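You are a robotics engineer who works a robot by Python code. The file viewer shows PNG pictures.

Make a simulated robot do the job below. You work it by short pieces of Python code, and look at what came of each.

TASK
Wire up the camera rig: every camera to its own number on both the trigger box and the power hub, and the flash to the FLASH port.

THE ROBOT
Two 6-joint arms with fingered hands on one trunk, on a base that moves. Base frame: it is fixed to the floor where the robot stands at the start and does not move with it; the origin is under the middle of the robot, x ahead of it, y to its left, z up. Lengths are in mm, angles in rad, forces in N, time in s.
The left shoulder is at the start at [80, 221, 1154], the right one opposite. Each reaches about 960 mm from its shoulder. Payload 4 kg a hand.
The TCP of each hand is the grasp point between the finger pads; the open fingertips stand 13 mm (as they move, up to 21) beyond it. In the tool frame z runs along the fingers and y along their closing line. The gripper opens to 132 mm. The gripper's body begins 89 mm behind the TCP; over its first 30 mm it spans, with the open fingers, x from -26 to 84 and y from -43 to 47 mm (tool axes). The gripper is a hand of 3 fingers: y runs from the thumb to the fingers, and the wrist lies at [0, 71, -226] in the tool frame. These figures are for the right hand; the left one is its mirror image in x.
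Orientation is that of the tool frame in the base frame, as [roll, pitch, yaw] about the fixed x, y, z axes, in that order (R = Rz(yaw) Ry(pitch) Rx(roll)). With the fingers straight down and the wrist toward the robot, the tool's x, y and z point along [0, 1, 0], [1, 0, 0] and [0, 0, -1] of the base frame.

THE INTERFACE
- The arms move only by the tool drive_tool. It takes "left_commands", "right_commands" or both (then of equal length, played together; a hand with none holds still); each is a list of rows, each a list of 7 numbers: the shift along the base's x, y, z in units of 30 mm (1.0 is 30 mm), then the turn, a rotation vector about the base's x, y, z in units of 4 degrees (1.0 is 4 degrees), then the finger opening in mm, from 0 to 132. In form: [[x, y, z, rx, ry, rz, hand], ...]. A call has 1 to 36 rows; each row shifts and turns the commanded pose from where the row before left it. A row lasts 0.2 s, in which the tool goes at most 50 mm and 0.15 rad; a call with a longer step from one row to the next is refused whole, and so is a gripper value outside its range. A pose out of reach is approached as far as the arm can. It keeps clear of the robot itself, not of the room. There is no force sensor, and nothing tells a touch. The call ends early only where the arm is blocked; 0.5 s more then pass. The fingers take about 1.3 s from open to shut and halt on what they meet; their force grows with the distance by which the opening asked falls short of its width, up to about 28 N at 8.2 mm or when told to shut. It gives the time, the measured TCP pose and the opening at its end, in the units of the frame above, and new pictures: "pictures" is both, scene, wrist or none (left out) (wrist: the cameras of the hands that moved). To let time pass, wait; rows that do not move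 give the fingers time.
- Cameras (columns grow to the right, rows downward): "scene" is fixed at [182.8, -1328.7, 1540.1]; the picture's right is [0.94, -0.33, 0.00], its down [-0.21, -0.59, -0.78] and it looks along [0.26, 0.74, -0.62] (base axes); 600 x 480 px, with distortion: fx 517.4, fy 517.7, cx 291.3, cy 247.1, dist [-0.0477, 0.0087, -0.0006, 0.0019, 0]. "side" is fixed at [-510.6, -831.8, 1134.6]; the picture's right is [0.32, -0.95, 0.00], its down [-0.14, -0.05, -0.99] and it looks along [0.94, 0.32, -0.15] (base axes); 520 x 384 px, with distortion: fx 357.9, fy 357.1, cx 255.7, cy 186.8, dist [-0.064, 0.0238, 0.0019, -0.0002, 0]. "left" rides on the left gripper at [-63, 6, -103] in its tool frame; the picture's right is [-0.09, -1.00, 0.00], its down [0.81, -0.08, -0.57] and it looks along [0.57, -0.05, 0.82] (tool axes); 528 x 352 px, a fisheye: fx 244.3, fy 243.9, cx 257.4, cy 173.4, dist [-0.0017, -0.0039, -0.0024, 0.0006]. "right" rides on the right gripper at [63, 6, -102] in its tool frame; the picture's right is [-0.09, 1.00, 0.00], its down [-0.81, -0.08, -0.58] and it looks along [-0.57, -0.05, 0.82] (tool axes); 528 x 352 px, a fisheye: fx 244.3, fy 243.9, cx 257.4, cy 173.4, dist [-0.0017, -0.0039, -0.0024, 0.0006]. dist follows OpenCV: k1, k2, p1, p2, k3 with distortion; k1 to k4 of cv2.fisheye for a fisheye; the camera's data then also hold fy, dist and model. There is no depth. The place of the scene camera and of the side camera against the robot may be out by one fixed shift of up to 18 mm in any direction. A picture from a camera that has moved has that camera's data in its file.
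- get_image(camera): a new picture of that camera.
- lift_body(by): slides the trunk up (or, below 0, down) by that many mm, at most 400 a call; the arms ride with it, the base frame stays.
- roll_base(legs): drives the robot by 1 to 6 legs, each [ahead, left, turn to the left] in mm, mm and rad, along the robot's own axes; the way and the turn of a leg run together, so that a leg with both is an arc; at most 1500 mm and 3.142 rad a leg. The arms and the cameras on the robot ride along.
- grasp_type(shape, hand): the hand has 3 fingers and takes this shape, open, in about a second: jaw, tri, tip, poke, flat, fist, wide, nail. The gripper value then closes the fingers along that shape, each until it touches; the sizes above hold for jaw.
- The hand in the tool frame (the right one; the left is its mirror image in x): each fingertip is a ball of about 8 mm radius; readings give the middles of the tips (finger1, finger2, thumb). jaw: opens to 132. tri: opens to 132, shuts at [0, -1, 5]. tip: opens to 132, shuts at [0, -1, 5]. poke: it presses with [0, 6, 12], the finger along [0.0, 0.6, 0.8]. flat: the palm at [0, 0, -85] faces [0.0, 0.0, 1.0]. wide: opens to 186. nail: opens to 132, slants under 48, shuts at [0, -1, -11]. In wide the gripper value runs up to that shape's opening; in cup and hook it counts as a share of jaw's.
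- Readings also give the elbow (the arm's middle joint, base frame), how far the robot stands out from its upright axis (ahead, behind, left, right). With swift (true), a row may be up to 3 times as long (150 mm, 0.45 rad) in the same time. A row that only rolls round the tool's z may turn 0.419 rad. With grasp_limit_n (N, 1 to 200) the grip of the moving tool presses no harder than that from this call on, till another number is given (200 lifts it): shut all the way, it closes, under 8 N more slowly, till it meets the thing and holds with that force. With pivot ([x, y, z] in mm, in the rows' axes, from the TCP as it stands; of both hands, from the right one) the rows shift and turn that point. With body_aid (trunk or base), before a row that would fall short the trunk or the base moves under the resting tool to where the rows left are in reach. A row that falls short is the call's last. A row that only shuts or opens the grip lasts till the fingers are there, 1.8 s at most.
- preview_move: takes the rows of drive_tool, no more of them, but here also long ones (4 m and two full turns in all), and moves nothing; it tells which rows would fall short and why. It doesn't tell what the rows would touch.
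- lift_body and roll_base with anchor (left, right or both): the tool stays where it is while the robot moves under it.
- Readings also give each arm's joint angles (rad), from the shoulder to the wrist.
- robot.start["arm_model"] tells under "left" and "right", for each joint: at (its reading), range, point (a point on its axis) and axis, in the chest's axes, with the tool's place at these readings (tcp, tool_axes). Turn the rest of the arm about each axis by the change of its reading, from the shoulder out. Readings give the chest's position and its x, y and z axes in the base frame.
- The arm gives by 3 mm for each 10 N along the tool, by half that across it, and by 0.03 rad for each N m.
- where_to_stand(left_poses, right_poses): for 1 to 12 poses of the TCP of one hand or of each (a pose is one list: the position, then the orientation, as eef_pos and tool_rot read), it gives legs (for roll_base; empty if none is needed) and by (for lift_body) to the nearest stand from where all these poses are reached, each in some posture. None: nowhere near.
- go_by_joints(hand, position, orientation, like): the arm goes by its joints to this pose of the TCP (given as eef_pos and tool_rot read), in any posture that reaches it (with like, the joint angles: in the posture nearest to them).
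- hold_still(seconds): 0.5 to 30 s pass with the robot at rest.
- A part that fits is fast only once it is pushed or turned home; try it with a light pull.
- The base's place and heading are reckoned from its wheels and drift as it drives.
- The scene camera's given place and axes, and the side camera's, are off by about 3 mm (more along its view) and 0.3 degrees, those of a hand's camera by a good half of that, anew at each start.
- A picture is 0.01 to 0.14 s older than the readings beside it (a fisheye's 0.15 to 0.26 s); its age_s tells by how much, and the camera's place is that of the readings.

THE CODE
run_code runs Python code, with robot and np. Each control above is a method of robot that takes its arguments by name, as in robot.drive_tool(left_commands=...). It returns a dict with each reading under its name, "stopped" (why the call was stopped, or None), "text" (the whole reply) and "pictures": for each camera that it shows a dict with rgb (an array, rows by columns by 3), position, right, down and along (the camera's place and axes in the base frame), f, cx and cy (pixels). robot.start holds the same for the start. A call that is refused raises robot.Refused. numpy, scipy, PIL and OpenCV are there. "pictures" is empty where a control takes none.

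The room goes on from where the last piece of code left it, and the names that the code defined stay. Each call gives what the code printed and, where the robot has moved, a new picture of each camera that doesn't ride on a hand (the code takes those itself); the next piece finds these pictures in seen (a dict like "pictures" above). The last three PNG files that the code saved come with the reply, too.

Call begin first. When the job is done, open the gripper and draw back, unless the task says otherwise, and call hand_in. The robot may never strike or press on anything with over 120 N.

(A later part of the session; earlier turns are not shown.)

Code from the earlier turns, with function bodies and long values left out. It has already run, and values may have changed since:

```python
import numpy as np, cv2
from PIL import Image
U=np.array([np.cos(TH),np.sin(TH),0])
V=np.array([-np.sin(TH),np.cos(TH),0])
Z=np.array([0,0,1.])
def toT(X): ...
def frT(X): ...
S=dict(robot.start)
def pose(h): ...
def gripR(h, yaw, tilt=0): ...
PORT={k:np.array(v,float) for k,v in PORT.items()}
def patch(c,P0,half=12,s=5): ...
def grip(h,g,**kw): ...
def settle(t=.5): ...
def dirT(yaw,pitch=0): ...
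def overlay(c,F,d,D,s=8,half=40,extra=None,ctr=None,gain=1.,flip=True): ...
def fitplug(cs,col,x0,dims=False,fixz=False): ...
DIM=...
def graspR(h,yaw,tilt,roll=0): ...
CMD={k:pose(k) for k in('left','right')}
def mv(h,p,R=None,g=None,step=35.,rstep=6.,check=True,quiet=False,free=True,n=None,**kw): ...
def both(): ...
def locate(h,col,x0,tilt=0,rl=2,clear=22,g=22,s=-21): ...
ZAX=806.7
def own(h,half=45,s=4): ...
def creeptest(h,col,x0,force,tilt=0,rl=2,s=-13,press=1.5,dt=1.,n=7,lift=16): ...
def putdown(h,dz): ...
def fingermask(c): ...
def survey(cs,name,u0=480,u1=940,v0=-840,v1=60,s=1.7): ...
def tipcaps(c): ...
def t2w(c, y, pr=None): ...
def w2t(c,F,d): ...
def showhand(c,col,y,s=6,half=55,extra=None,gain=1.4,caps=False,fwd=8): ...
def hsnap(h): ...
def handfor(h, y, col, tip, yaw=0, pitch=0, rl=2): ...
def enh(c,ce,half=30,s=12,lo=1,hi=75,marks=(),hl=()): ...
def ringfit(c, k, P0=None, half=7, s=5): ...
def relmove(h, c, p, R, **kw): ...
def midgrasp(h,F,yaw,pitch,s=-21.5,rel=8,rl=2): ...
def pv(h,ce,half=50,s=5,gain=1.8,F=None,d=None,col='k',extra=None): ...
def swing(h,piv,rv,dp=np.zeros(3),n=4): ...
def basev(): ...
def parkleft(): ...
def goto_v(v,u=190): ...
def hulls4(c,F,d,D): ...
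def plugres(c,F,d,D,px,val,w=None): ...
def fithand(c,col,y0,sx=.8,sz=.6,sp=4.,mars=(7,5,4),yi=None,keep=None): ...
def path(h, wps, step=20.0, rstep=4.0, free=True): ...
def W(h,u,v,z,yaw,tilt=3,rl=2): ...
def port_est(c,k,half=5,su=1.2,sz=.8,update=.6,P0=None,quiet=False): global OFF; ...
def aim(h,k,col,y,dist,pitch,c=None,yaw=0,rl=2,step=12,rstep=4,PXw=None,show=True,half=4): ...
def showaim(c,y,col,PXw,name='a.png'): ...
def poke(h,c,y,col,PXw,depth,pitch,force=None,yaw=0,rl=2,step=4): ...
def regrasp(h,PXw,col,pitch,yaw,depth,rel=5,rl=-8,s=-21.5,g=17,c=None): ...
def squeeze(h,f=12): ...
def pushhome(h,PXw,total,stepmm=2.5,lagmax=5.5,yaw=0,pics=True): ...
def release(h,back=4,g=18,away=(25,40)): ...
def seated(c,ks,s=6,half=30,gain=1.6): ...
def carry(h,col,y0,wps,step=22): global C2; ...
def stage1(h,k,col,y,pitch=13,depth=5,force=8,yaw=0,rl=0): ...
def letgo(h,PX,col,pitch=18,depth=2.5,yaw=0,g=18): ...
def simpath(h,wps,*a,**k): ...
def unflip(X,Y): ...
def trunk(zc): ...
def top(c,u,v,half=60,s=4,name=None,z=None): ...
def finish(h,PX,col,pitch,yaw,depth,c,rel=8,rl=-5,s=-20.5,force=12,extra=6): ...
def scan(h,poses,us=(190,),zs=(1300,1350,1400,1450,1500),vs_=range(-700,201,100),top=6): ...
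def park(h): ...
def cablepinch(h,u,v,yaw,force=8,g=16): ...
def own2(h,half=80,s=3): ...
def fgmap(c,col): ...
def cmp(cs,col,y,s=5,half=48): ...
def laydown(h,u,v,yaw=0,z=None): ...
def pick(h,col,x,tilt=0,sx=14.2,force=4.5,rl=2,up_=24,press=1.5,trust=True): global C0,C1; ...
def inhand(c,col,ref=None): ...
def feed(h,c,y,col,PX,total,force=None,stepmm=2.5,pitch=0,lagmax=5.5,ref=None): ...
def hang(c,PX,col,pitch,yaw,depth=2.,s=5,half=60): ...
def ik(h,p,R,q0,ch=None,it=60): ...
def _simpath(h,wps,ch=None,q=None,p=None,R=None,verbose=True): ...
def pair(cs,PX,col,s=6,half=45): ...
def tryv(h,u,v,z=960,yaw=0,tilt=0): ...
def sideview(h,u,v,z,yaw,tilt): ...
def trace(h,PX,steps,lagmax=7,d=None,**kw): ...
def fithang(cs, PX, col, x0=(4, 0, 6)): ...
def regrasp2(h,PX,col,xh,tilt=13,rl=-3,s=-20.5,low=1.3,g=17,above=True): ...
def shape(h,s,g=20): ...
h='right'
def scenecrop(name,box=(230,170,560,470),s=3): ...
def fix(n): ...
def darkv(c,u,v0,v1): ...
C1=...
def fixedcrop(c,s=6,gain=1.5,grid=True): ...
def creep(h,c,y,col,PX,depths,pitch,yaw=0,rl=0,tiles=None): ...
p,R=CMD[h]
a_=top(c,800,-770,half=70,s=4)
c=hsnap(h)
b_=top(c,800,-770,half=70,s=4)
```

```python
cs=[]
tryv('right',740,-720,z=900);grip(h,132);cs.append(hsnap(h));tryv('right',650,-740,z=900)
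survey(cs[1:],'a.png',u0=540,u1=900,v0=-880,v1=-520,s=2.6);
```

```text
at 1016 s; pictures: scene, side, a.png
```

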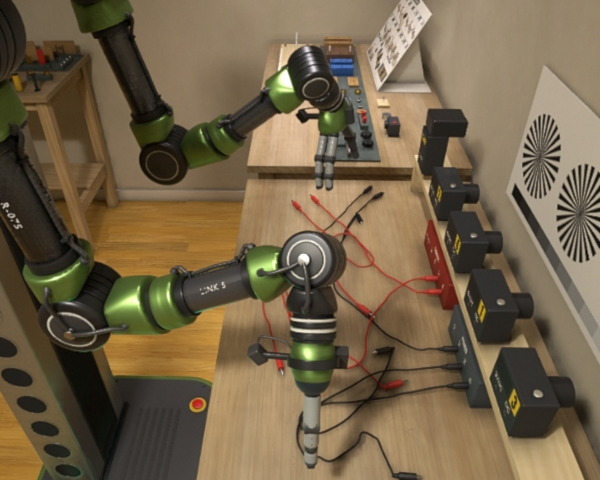

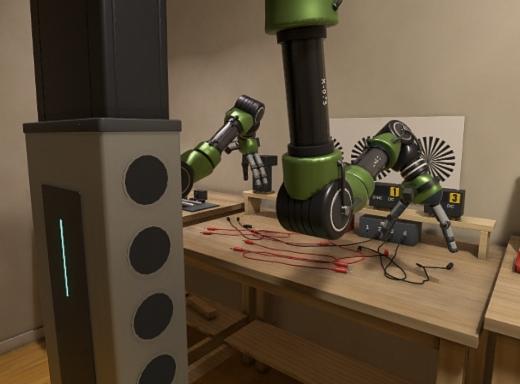

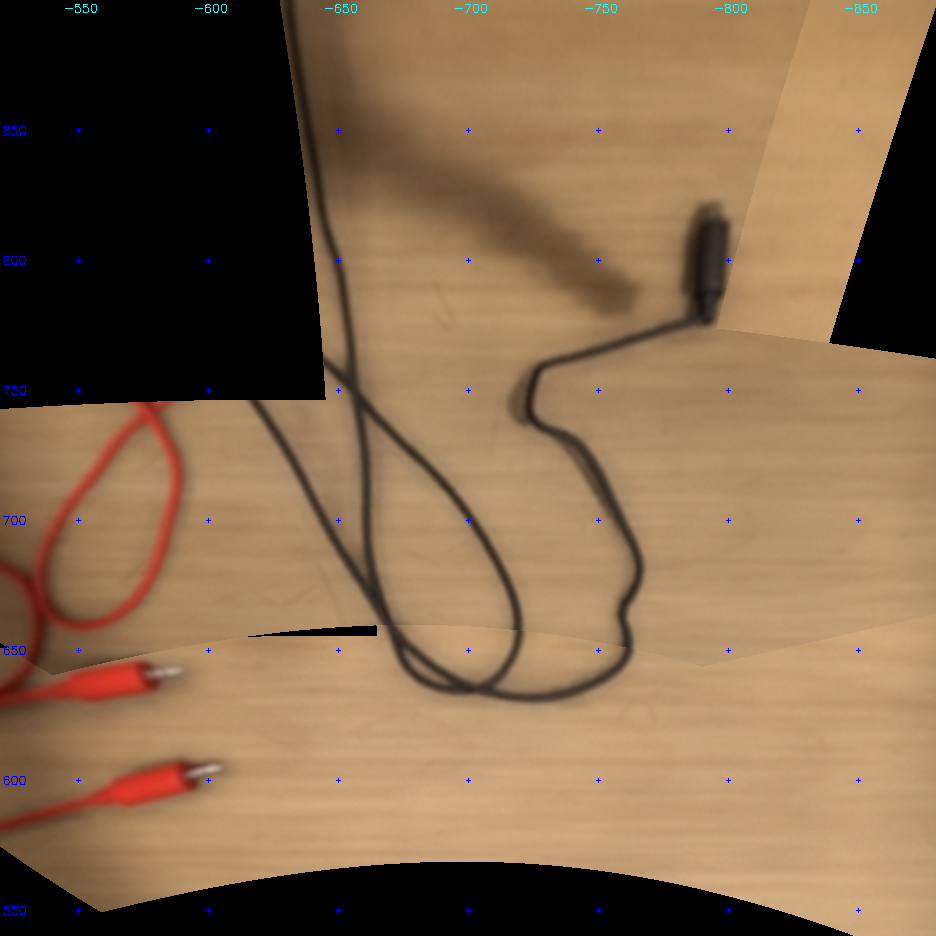

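```python
x,img=locate(h,'k',[810,-793,-4],g=18,s=-15,clear=16)
if abs(x[3]+4)<6 and abs(x[1]+793)<5:
    y=pick(h,'k',x,sx=14.0)
else: Image.fromarray(img).save('a.png')
```

```text
plug [ 808.9  -791.7   806.72   -6.69    0.05] 0.60
right at [ 796.5  -790.61  798.5 ] err [ 1.88 -1.65  2.12] [ 0.08 -0.18  0.04] gap 17.8 t 1020.2
[[11.9, 16.2, -10.5], [-11.2, 17.2, -11.0], [-0.5, -18.3, -12.1]]
before closing [-14.58  -0.53  -7.73   1.2    0.31] 0.65
in hand [-14.47  -0.77  -8.62  -1.7   -1.6 ] 0.52 8.7
at 1023 s; pictures: scene, side, a.png
```

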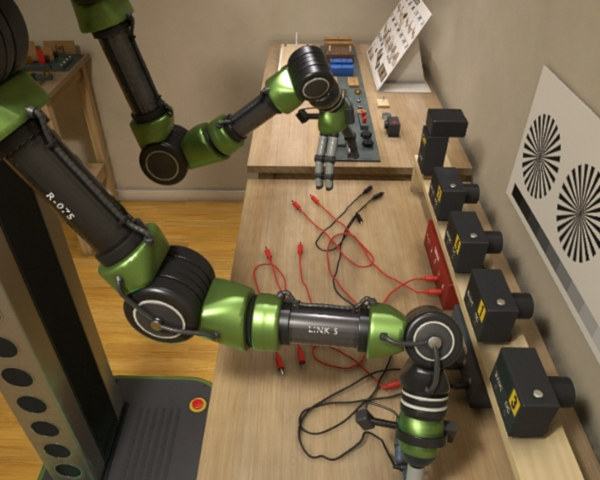

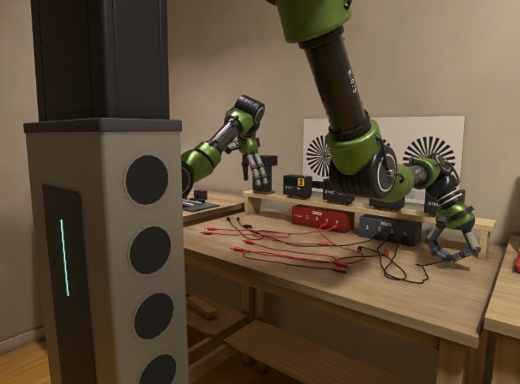

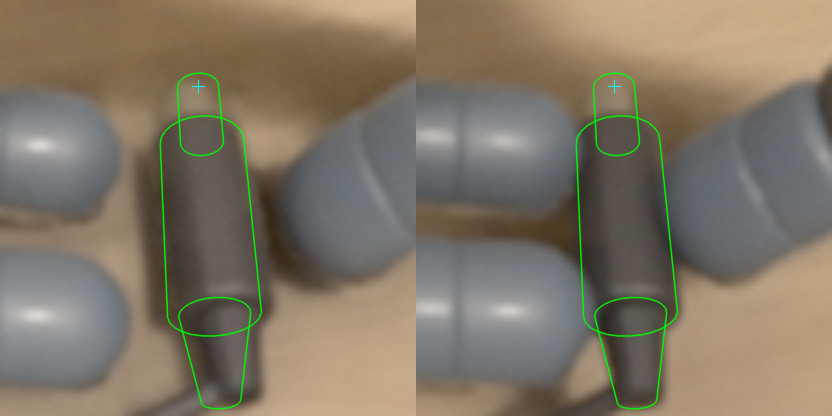

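```python
y=np.array([-14.5,-.6,-8.3,-.5,-.5]);Cw=C1
path(h,[W(h,780,-770,850,0,0),W(h,680,-660,850,8,0),W(h,585,-592,835,10,0)],step=18);settle()
c=hsnap(h);print(S['right_finger_gap'])
Image.fromarray(np.hstack([top(c,610,-580,half=60,s=5),cv2.resize(fixedcrop(c,s=5,grid=False),None,fx=1,fy=1)])).save('a.png')
```

```text
path end [ 584.7  -590.64  834.3 ] gap 8.7 t 1027.4
8.7
at 1028 s; pictures: scene, side, a.png
```

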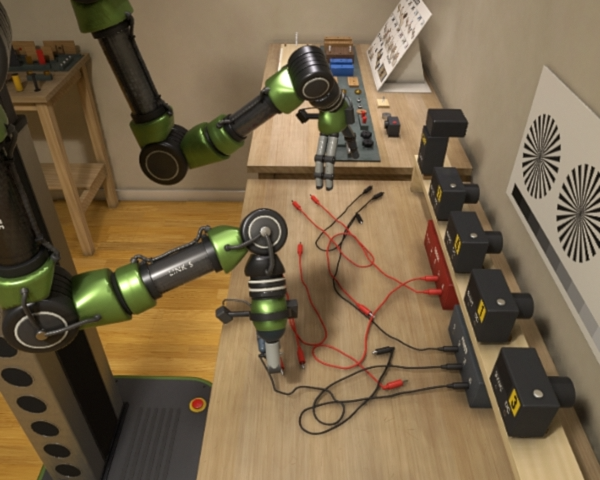

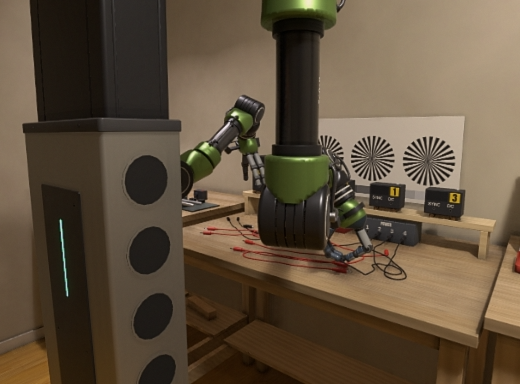

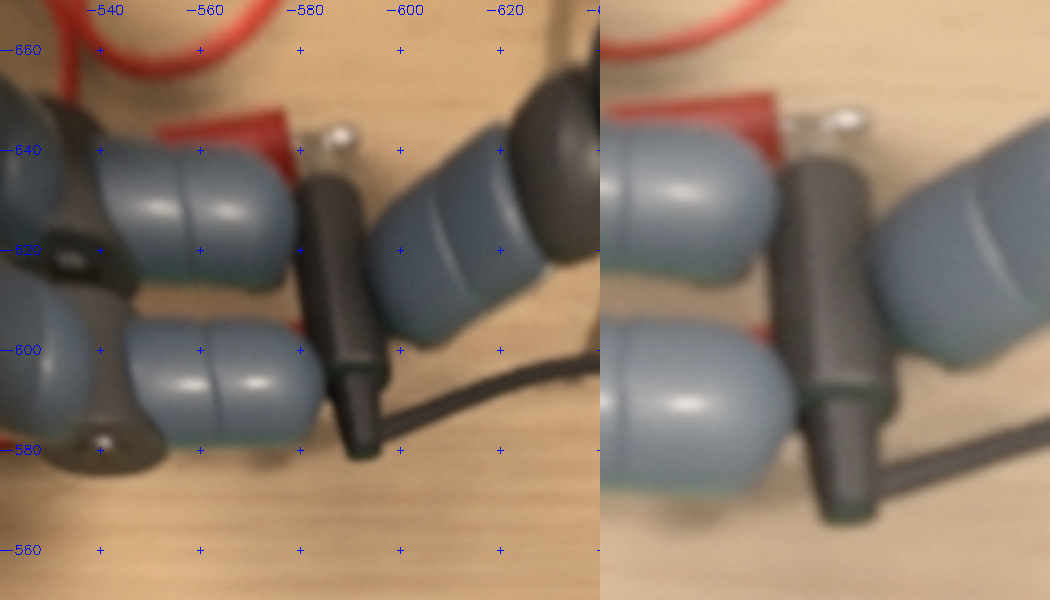

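```python
mv(h,*W(h,635,-590,835,10,0),quiet=True);settle();c=hsnap(h)
xa,(Fa,da,D),e=fitplug([c],'r',[601,-591,ZAX+.4,-80,0],fixz=True);print(xa,e)
Image.fromarray(overlay(c,Fa,da,D,s=5,half=60)).save('a.png')
```

```text
[ 600.69 -592.92  807.12  -75.68   -0.08] 0.2695944872625956
at 1030 s; pictures: scene, side, a.png
```

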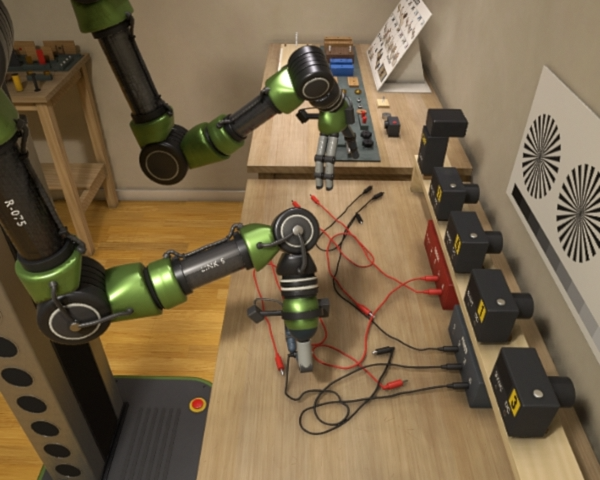

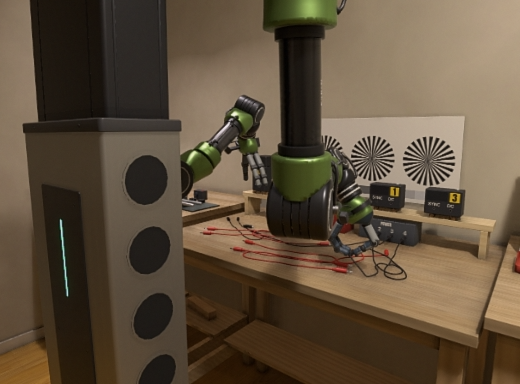

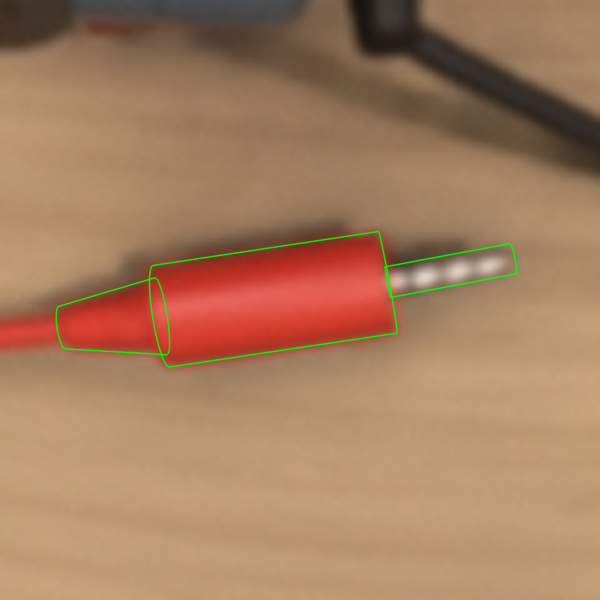

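```python
yawh=xa[3]+90;R=graspR(h,yawh,0,1);A_=Fa-da*3.5;A_[2]=818.25
p=A_-R@np.array([-1.,-.6,-8.3])
path(h,[(p+Z*14,R),(p+Z*1.5,R)],step=10,free=False);settle();tiles=[fixedcrop(hsnap(h),s=4)]
print(toT(pose(h)[0]-p),S['right_fingertips'])
for dz in(-1.5,-3.5,-5):
    mv(h,p+Z*dz,R,step=1.5,free=False,quiet=True);settle();c=hsnap(h);tiles.append(fixedcrop(c,s=4))
    print(dz,toT(pose(h)[0]-p),S['right_finger_gap'],S['right_fingertips'])
Image.fromarray(np.hstack(tiles)).save('a.png')
```

```text
path end [ 599.56 -588.69  810.6 ] gap 7.8 t 1031.7
[0.87 0.68 0.54] [[12.8, 11.8, -11.0], [-12.4, 11.1, -10.8], [0.0, -13.6, -12.9]]
-1.5 [ 1.04  1.38 -0.26] 8.3 [[12.8, 11.8, -11.0], [-12.4, 11.1, -10.8], [0.0, -13.6, -12.9]]
-3.5 [ 0.45  0.95 -0.96] 8.8 [[12.8, 11.8, -11.0], [-12.2, 11.1, -12.1], [0.0, -13.6, -12.9]]
-5 [ 0.3   1.64 -1.46] 8.8 [[12.8, 11.8, -11.0], [-12.2, 11.1, -12.1], [0.0, -13.6, -12.9]]
at 1036 s; pictures: scene, side, a.png
```

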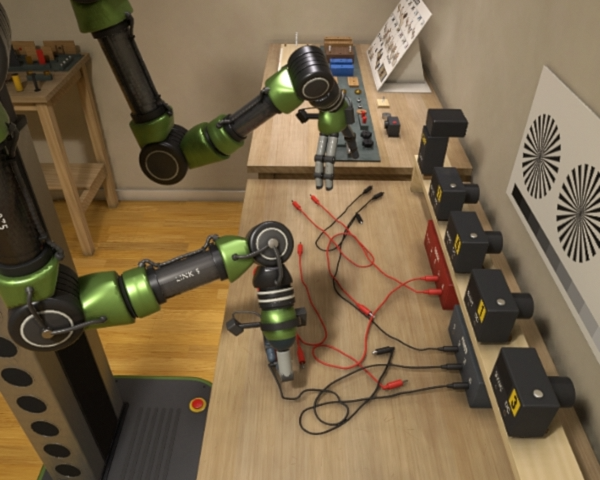

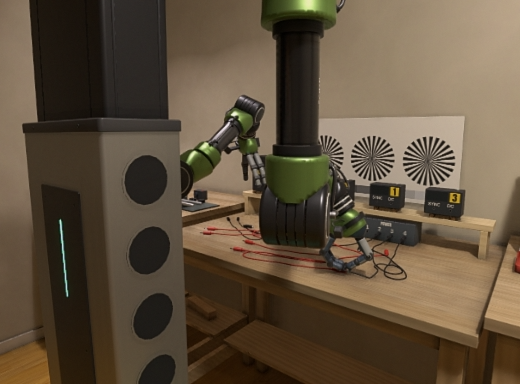

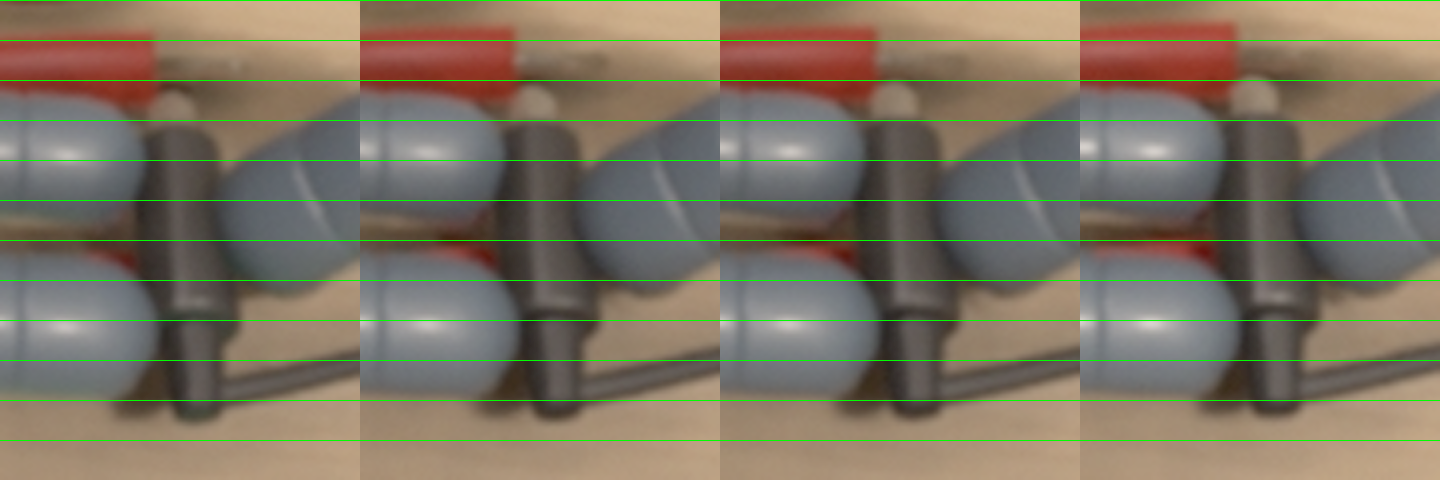

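```python
mv(h,p+Z*-4.2,R,step=1.5,free=False,quiet=True,grasp_limit_n=1);settle(1.);c=hsnap(h);tiles=[tiles[0],fixedcrop(c,s=4)]
print(toT(pose(h)[0]-p),S['right_finger_gap'],S['right_fingertips'])
y1,e=fithand(c,'k',[-14.5,-.6,-11,0,0],sx=.4,sz=2,sp=6);print(y1,e)
Image.fromarray(np.hstack(tiles+[showhand(c,'k',y1,s=4,half=60,gain=1.5)])).save('a.png')
```

```text
[-0.12 -0.66 -3.96] 8.2 [[12.8, 11.8, -11.0], [-11.8, 11.8, -10.5], [0.0, -12.8, -11.8]]
[-12.98   0.52 -17.2    0.42 -21.99] 0.5714849534127956
at 1037 s; pictures: scene, side, a.png
```

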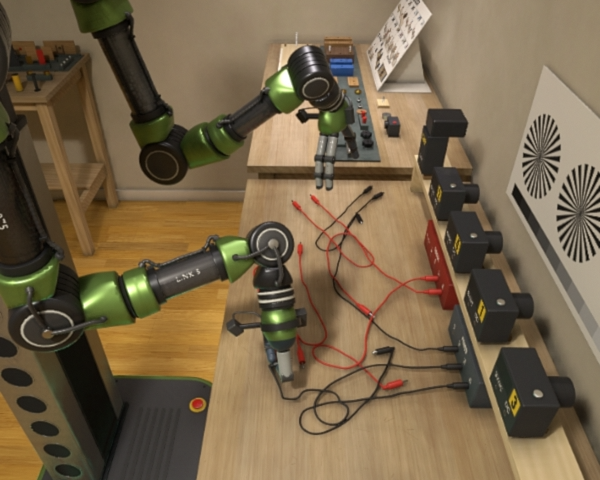

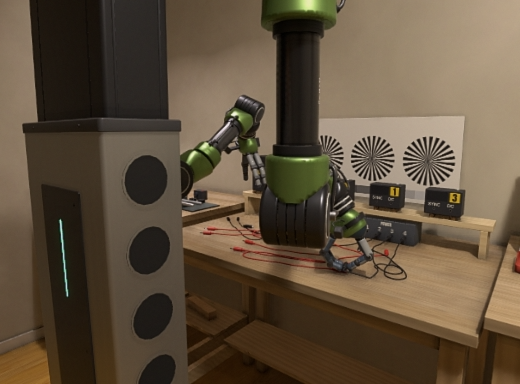

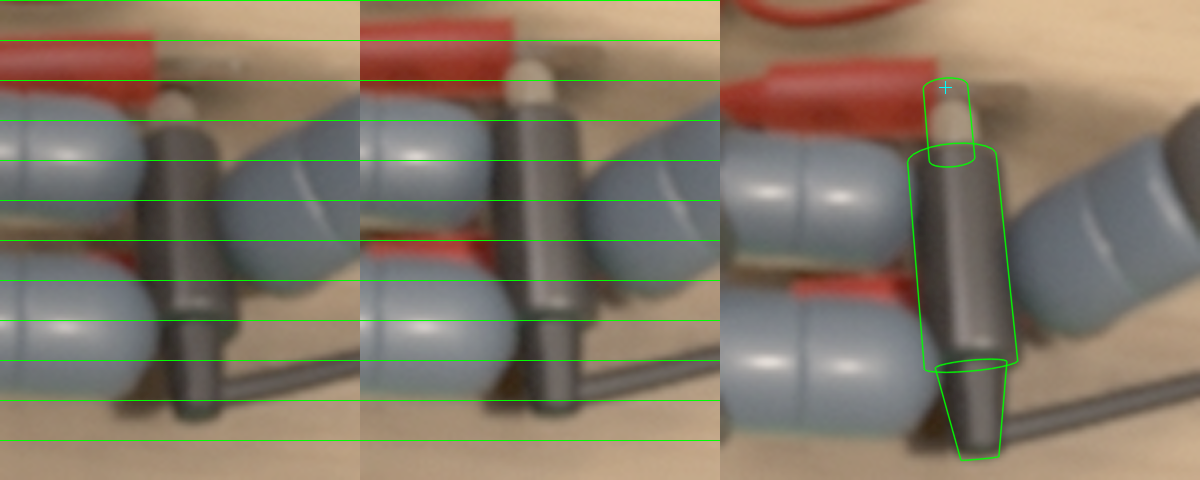

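```python
grip(h,0,grasp_limit_n=3)
R2=graspR(h,yawh+14,0,1);p2=A_-R2@np.array([4.5,-.6,-8.3])
p0,R0=CMD[h]
path(h,[(p0+Z*6,R0),(p2+Z*2,R2),(p2-Z*1,R2)],step=3,free=False);settle();c=hsnap(h);tiles=[tiles[0],fixedcrop(c,s=4)]
print(toT(pose(h)[0]-p2),S['right_finger_gap'],S['right_fingertips'])
for dz in(-2.5,-3.8):
    mv(h,p2+Z*dz,R2,step=1.5,free=False,quiet=True,grasp_limit_n=1);settle(.7);c=hsnap(h);tiles.append(fixedcrop(c,s=4))
    print(dz,toT(pose(h)[0]-p2),S['right_finger_gap'],S['right_fingertips'])
Image.fromarray(np.hstack(tiles)).save('a.png')
```

```text
path end [ 603.32 -585.89  809.1 ] gap 8.9 t 1039.6
[-0.18  0.72 -0.96] 8.9 [[11.9, 10.5, -11.1], [-11.8, 11.8, -10.5], [0.0, -12.8, -11.8]]
-2.5 [ 0.33  0.8  -1.16] 8.1 [[11.3, 12.0, -9.7], [-11.0, 11.6, -9.8], [0.3, -14.5, -11.4]]
-3.8 [-0.17  1.26 -2.66] 8.1 [[11.3, 12.0, -9.7], [-11.0, 11.6, -9.8], [0.3, -14.5, -11.4]]
at 1043 s; pictures: scene, side, a.png
```

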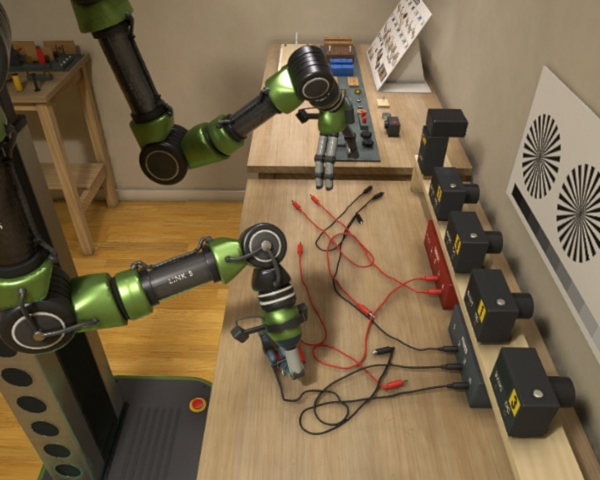

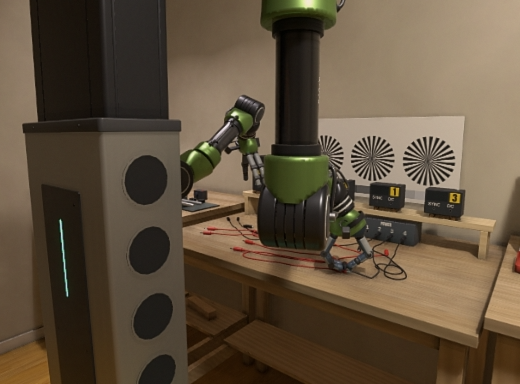

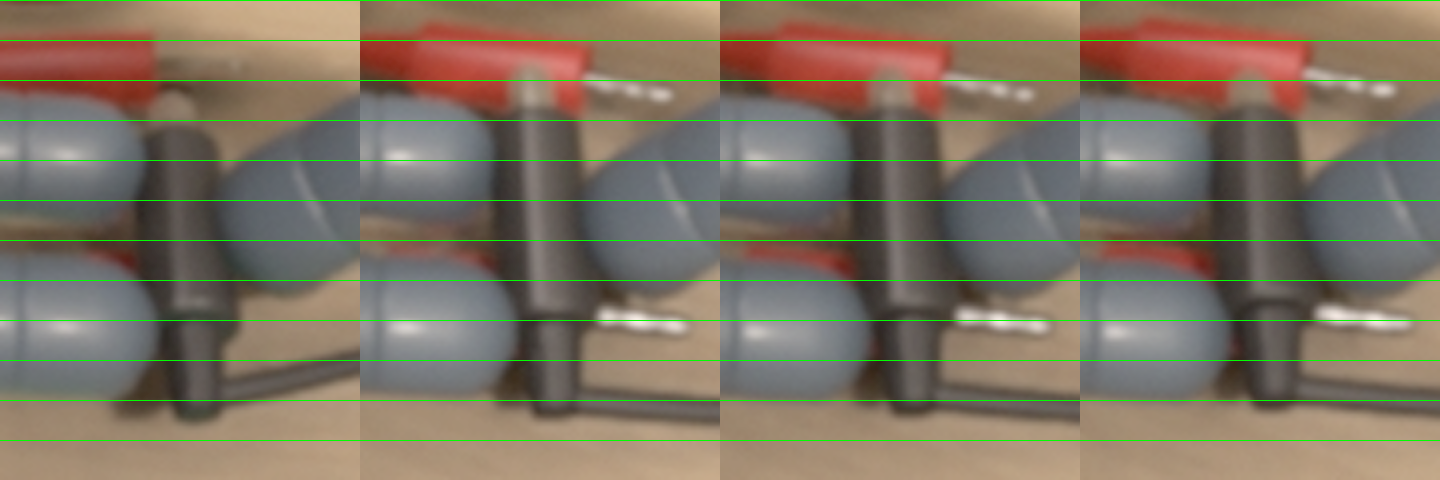

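```python
grip(h,0,grasp_limit_n=4);grip(h,0,grasp_limit_n=10)
p0,R0=CMD[h];mv(h,p0+Z*25,R0,step=6,quiet=True);settle();tiles=[tiles[0],fixedcrop(hsnap(h),s=4)]
print(S['right_finger_gap'],S['right_fingertips'])
for i in range(2):
    settle(3.);c=hsnap(h);tiles.append(fixedcrop(c,s=4));print(S['right_finger_gap'],S['right_fingertips'])
Image.fromarray(np.hstack(tiles)).save('a.png')
```

```text
8.1 [[12.9, 11.7, -11.3], [-12.2, 10.6, -10.9], [-0.4, -13.3, -13.0]]
8.1 [[12.0, 10.8, -11.5], [-12.2, 10.6, -10.9], [-0.4, -13.3, -13.0]]
7.6 [[12.0, 10.8, -11.5], [-12.2, 10.6, -10.9], [0.1, -13.4, -12.0]]
at 1052 s; pictures: scene, side, a.png
```

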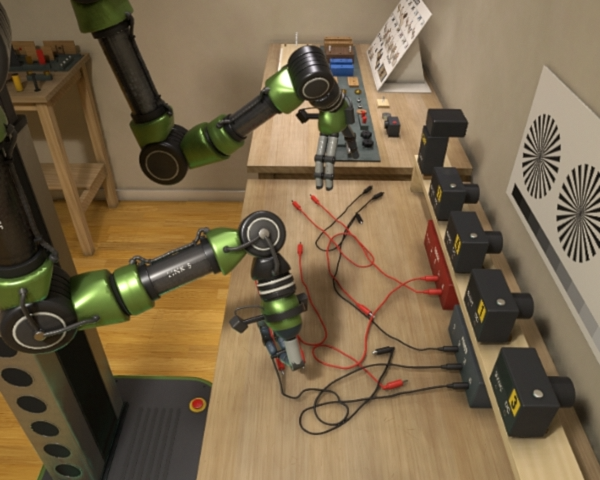

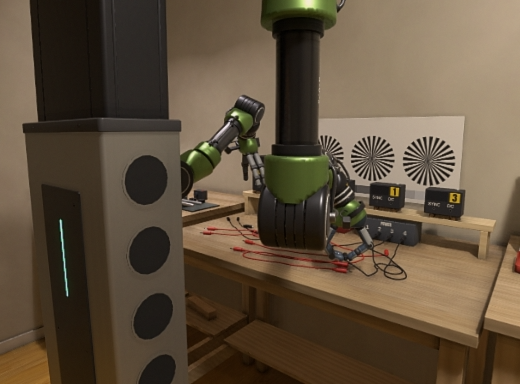

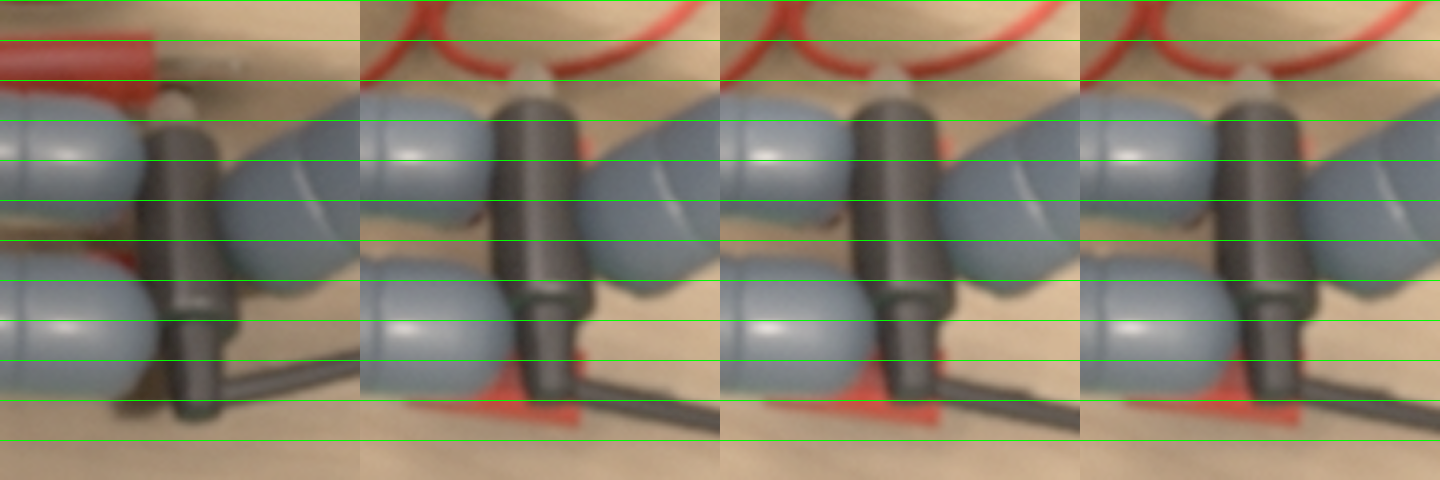

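```python
path(h,[W(h,680,-680,880,10,2,0),W(h,790,-780,930,0,6,0)],step=20);settle();c=hsnap(h);Cs=c
print(S['right_finger_gap'])
res=[]
for y0 in([-14.5,0,-12.5,0,-2],[-14.5,0,-11,0,2]):
    y1,e=fithand(c,'k',y0,sx=.3,sz=3,sp=6);print(y1,e);res.append(y1)
Image.fromarray(np.hstack([fixedcrop(c,s=4)]+[showhand(c,'k',k,s=5,half=48,gain=1.5) for k in res])).save('a.png')
```

```text
path end [ 790.1  -779.56  930.  ] gap 7.6 t 1055.3
7.6
[-14.51  -0.64 -12.36  -2.72  -0.23] 0.4103012773907239
[-14.52  -0.64 -12.33  -2.72  -0.14] 0.40445465411211223
at 1056 s; pictures: scene, side, a.png
```

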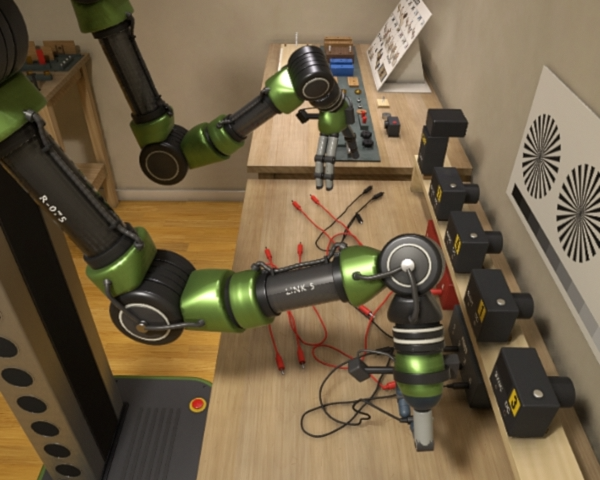

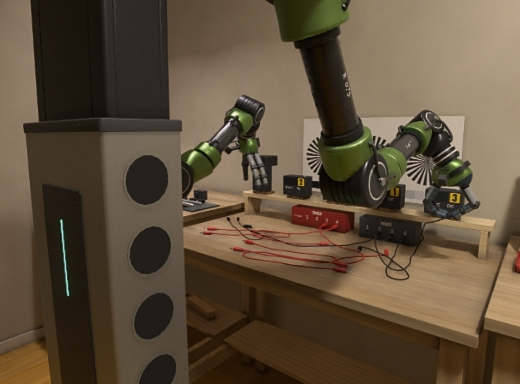

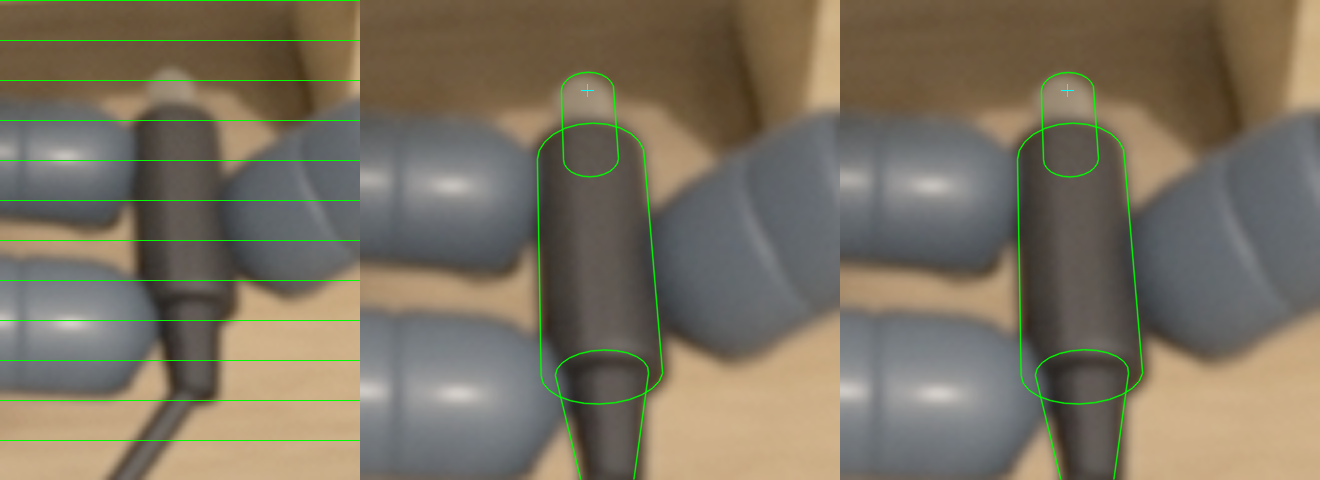

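```python
def ringfit(c,k,P0=None,half=7,s=5):
    P0=PORT[k] if P0 is None else P0
    r0=2.9 if k[0] in'TSF' else 3.8
    im=patch(c,P0,half+7,s).astype(np.float32)
    g=im[...,1]+im[...,2] if k[0]=='T' else im.sum(2)
    g=np.log(g+20)
    gg=np.arange(-7*s,7*s+1)/s; rr=np.hypot(*np.meshgrid(gg,gg));M=(rr<r0+2.2).astype(np.float32)
    best_=None
    for dark in(0,.35,.7,-.3):
        T=np.exp(-((rr-r0)/.9)**2/2)-dark*np.exp(-(rr/(r0*.6))**4)
        m=cv2.matchTemplate(g,T.astype(np.float32),cv2.TM_CCOEFF_NORMED,mask=M);m[~np.isfinite(m)]=0
        _,sco,_,(x,yy)=cv2.minMaxLoc(m)
        if best_ is None or sco>best_[0]: best_=(sco,x,yy)
    sco,x,yy=best_
    return np.array([P0[0],P0[1]-(x/s-half),P0[2]-(yy/s-half)]),sco
y=np.array([-14.5,-.4,-12.35,-2,-.5])
c,PX=aim(h,'D3','k',y,28,6,rl=0,half=6)
c,PX=aim(h,'D3','k',y,16,6,c=c,PXw=PX,rl=0)
c,PX=aim(h,'D3','k',y,9,6,c=c,PXw=PX,rl=0)
showaim(c,y,'k',PX)
```

```text
port D3 [ 919.48 -759.65  928.4 ] score 0.79 shift [-0.15  1.   -0.1 ]
  tip to port: along 27.8, left 0.2, up 0.4 gap 7.8
port D3 [ 920.29 -758.87  928.96] score 0.72 shift [0.75 1.18 0.46]
  tip to port: along 16.3, left -0.2, up -0.5 gap 7.9
port D3 [ 919.09 -758.72  927.98] score 0.75 shift [-0.89  0.62 -0.52]
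  tip to port: along 9.5, left 0.5, up 0.4 gap 7.9
at 1061 s; pictures: scene, side, a.png
```

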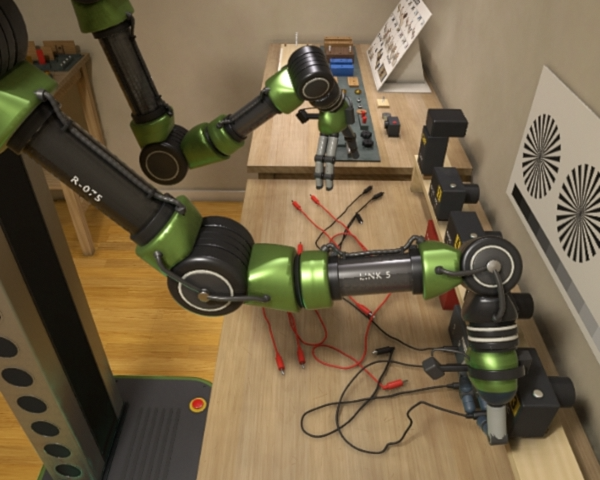

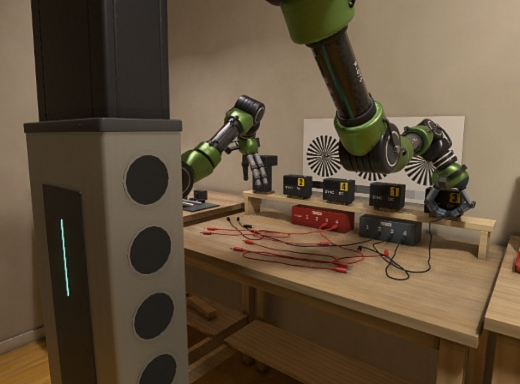

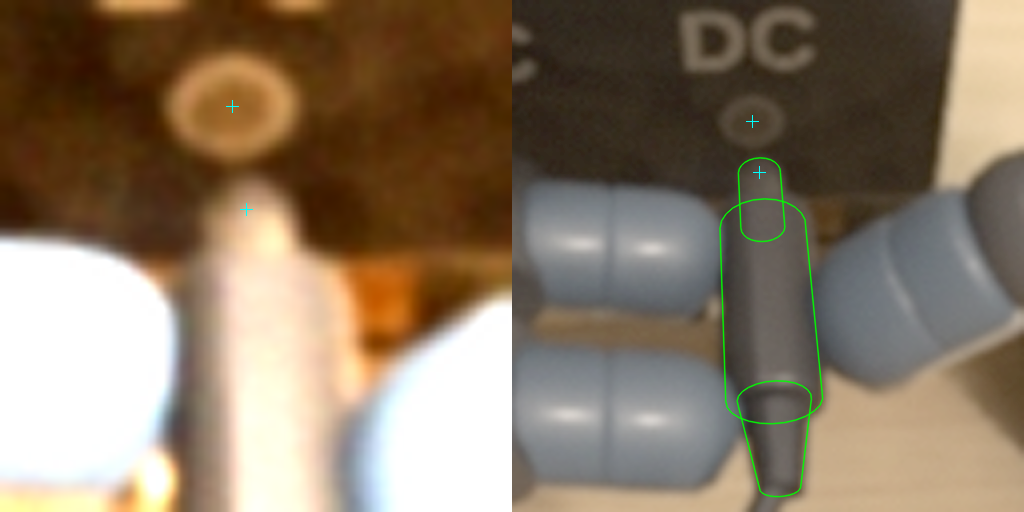

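```python
y[1]=-.7
def approach(h,c,y,col,PX,dist,pitch,yaw=0,rl=0):
    p,R=handfor(h,y,col,PX-dirT(yaw,pitch)*dist,yaw,pitch,rl);relmove(h,c,p,R,step=3,quiet=True);settle();c=hsnap(h)
    return c,showhand(c,col,y,s=4,half=44,gain=1.8)
def feed2(h,y,col,PX,steps,pitch=3,yaw=0,lagmax=3.5,**kw):
    tiles=[]
    for st in steps:
        p,R=CMD[h];mv(h,p+dirT(yaw,pitch)*st,R,step=1.3,free=False,quiet=True,check=False,**kw);settle();c=hsnap(h)
        F,d=t2w(c,y);lag=toT(CMD[h][0]-c['tcp'])
        print('  tip-port',np.round(toT(F+d*DIM[col]['Lp']-PX),1),'lag',np.round(lag,1),'gap',S[h+'_finger_gap'])
        tiles.append(showhand(c,col,y,s=4,half=44,gain=1.8))
        if lag[0]>lagmax or S[h+'_finger_gap']<3: break
    return c,tiles
c,t0=approach(h,c,y,'k',PX,1.5,6);print(toT(CMD[h][0]-c['tcp']))
c,tiles=feed2(h,y,'k',PX,[2,2,2],pitch=4,lagmax=2.5)
Image.fromarray(np.hstack([t0]+tiles)).save('a.png')
```

```text
[-1.15 -0.85 -0.18]
  tip-port [ 1.5 -0.3  0.7] lag [ 0.  -0.7  0.1] gap 7.8
  tip-port [ 2.5 -1.   1.2] lag [ 1.  -0.1 -0.2] gap 7.4
  tip-port [ 3.6 -1.5  1.3] lag [ 1.9  0.4 -0.2] gap 7.3
at 1067 s; pictures: scene, side, a.png
```

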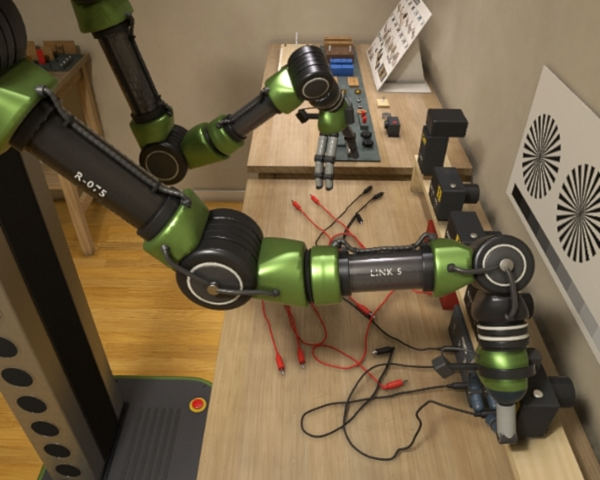

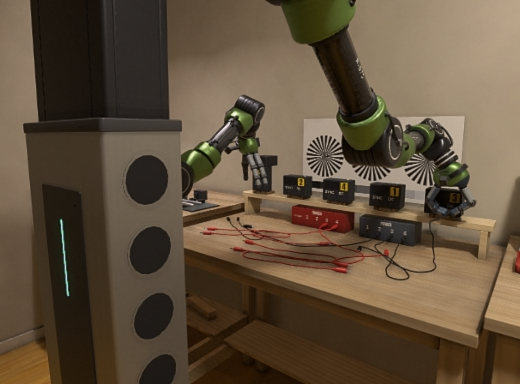

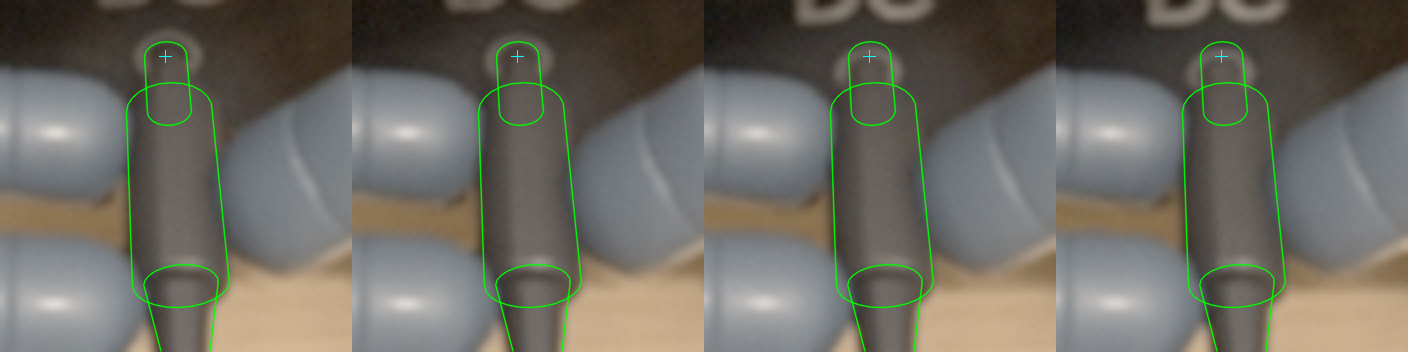

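```python
swing(h,PX,Z*4,n=2)
c,tiles=feed2(h,y,'k',PX,[.01,1.5,1.5,1.5],pitch=0,lagmax=4.,grasp_limit_n=16)
Image.fromarray(np.hstack(tiles)).save('a.png')
Image.fromarray(overlay(c,None,U,DIM['k'],s=3,half=120,gain=1.6,ctr=PX+Z*10)).save('b.png')
```

```text
swing err [-2.07 -0.02  0.21] 7.3
  tip-port [ 3.2 -1.6  1.3] lag [ 2.4  0.9 -0.3] gap 7.6
  tip-port [ 3.3 -1.4  1.5] lag [ 3.8  0.7 -0.5] gap 7.6
  tip-port [ 5.7 -1.9  0.5] lag [2.9 1.2 0.5] gap 7.6
  tip-port [ 5.9 -2.1  0.5] lag [4.2 1.4 0.5] gap 7.6
at 1072 s; pictures: scene, side, a.png, b.png
```

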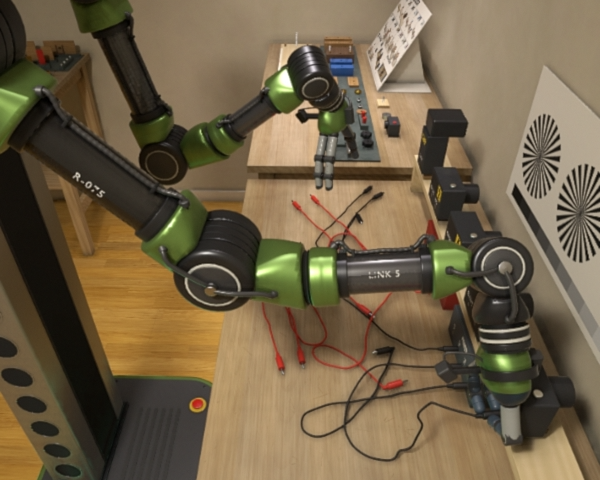

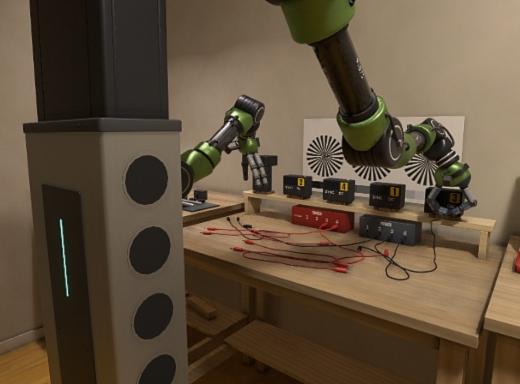

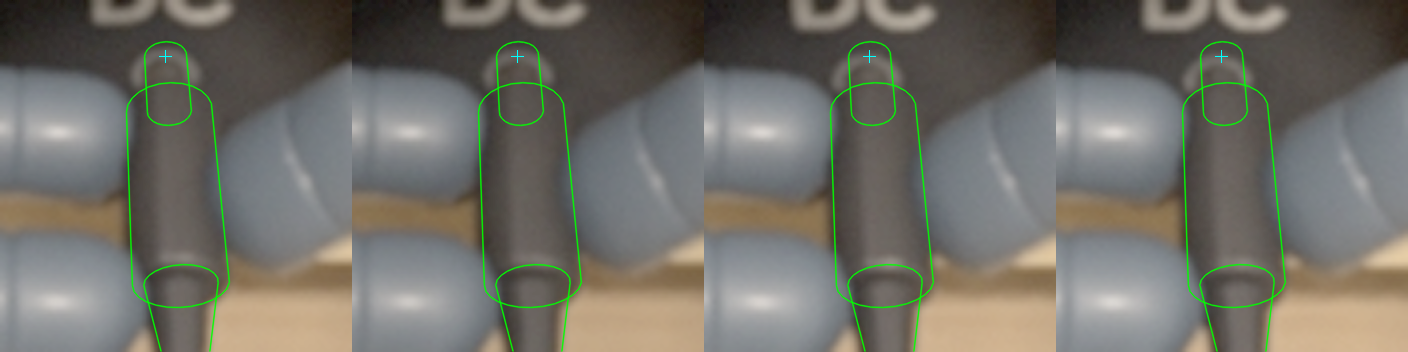

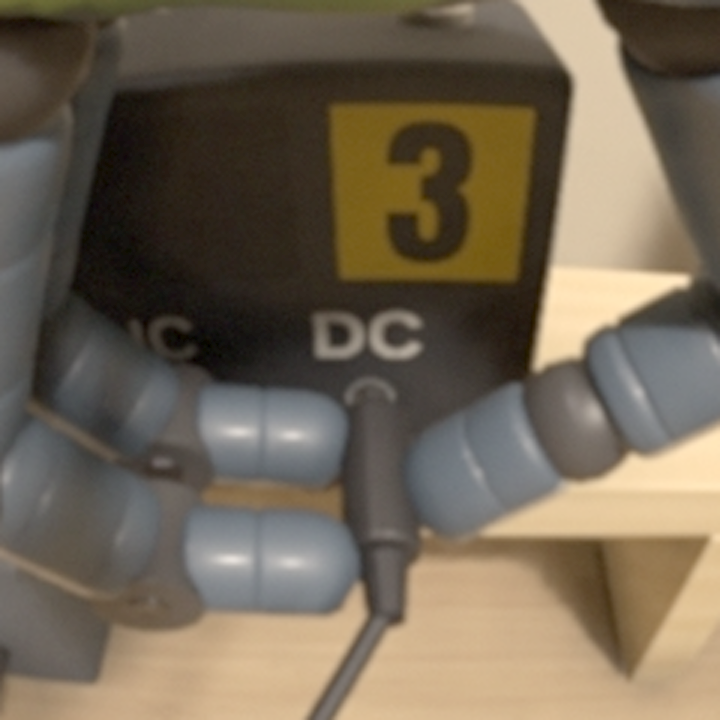

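```python
grip(h,0,grasp_limit_n=1)
c,tiles=feed2(h,y,'k',PX,[-4,-2,-2,-2],pitch=3,lagmax=9.)
Image.fromarray(np.hstack(tiles)).save('a.png');print(S['right_fingertips'])
```

```text
tip-port [ 7.7 -1.3  1.6] lag [-1.6  0.6 -0.8] gap 8.8
  tip-port [ 4.5 -0.8  0.6] lag [-0.4  0.1  0.1] gap 8.9
  tip-port [1.9 0.1 0.9] lag [ 0.2 -0.8 -0.2] gap 8.8
  tip-port [ 0.2 -0.9  0.4] lag [-0.1  0.2  0.1] gap 8.7
[[11.6, 11.6, -10.5], [-11.9, 11.3, -11.3], [0.3, -14.6, -11.1]]
at 1078 s; pictures: scene, side, a.png
```

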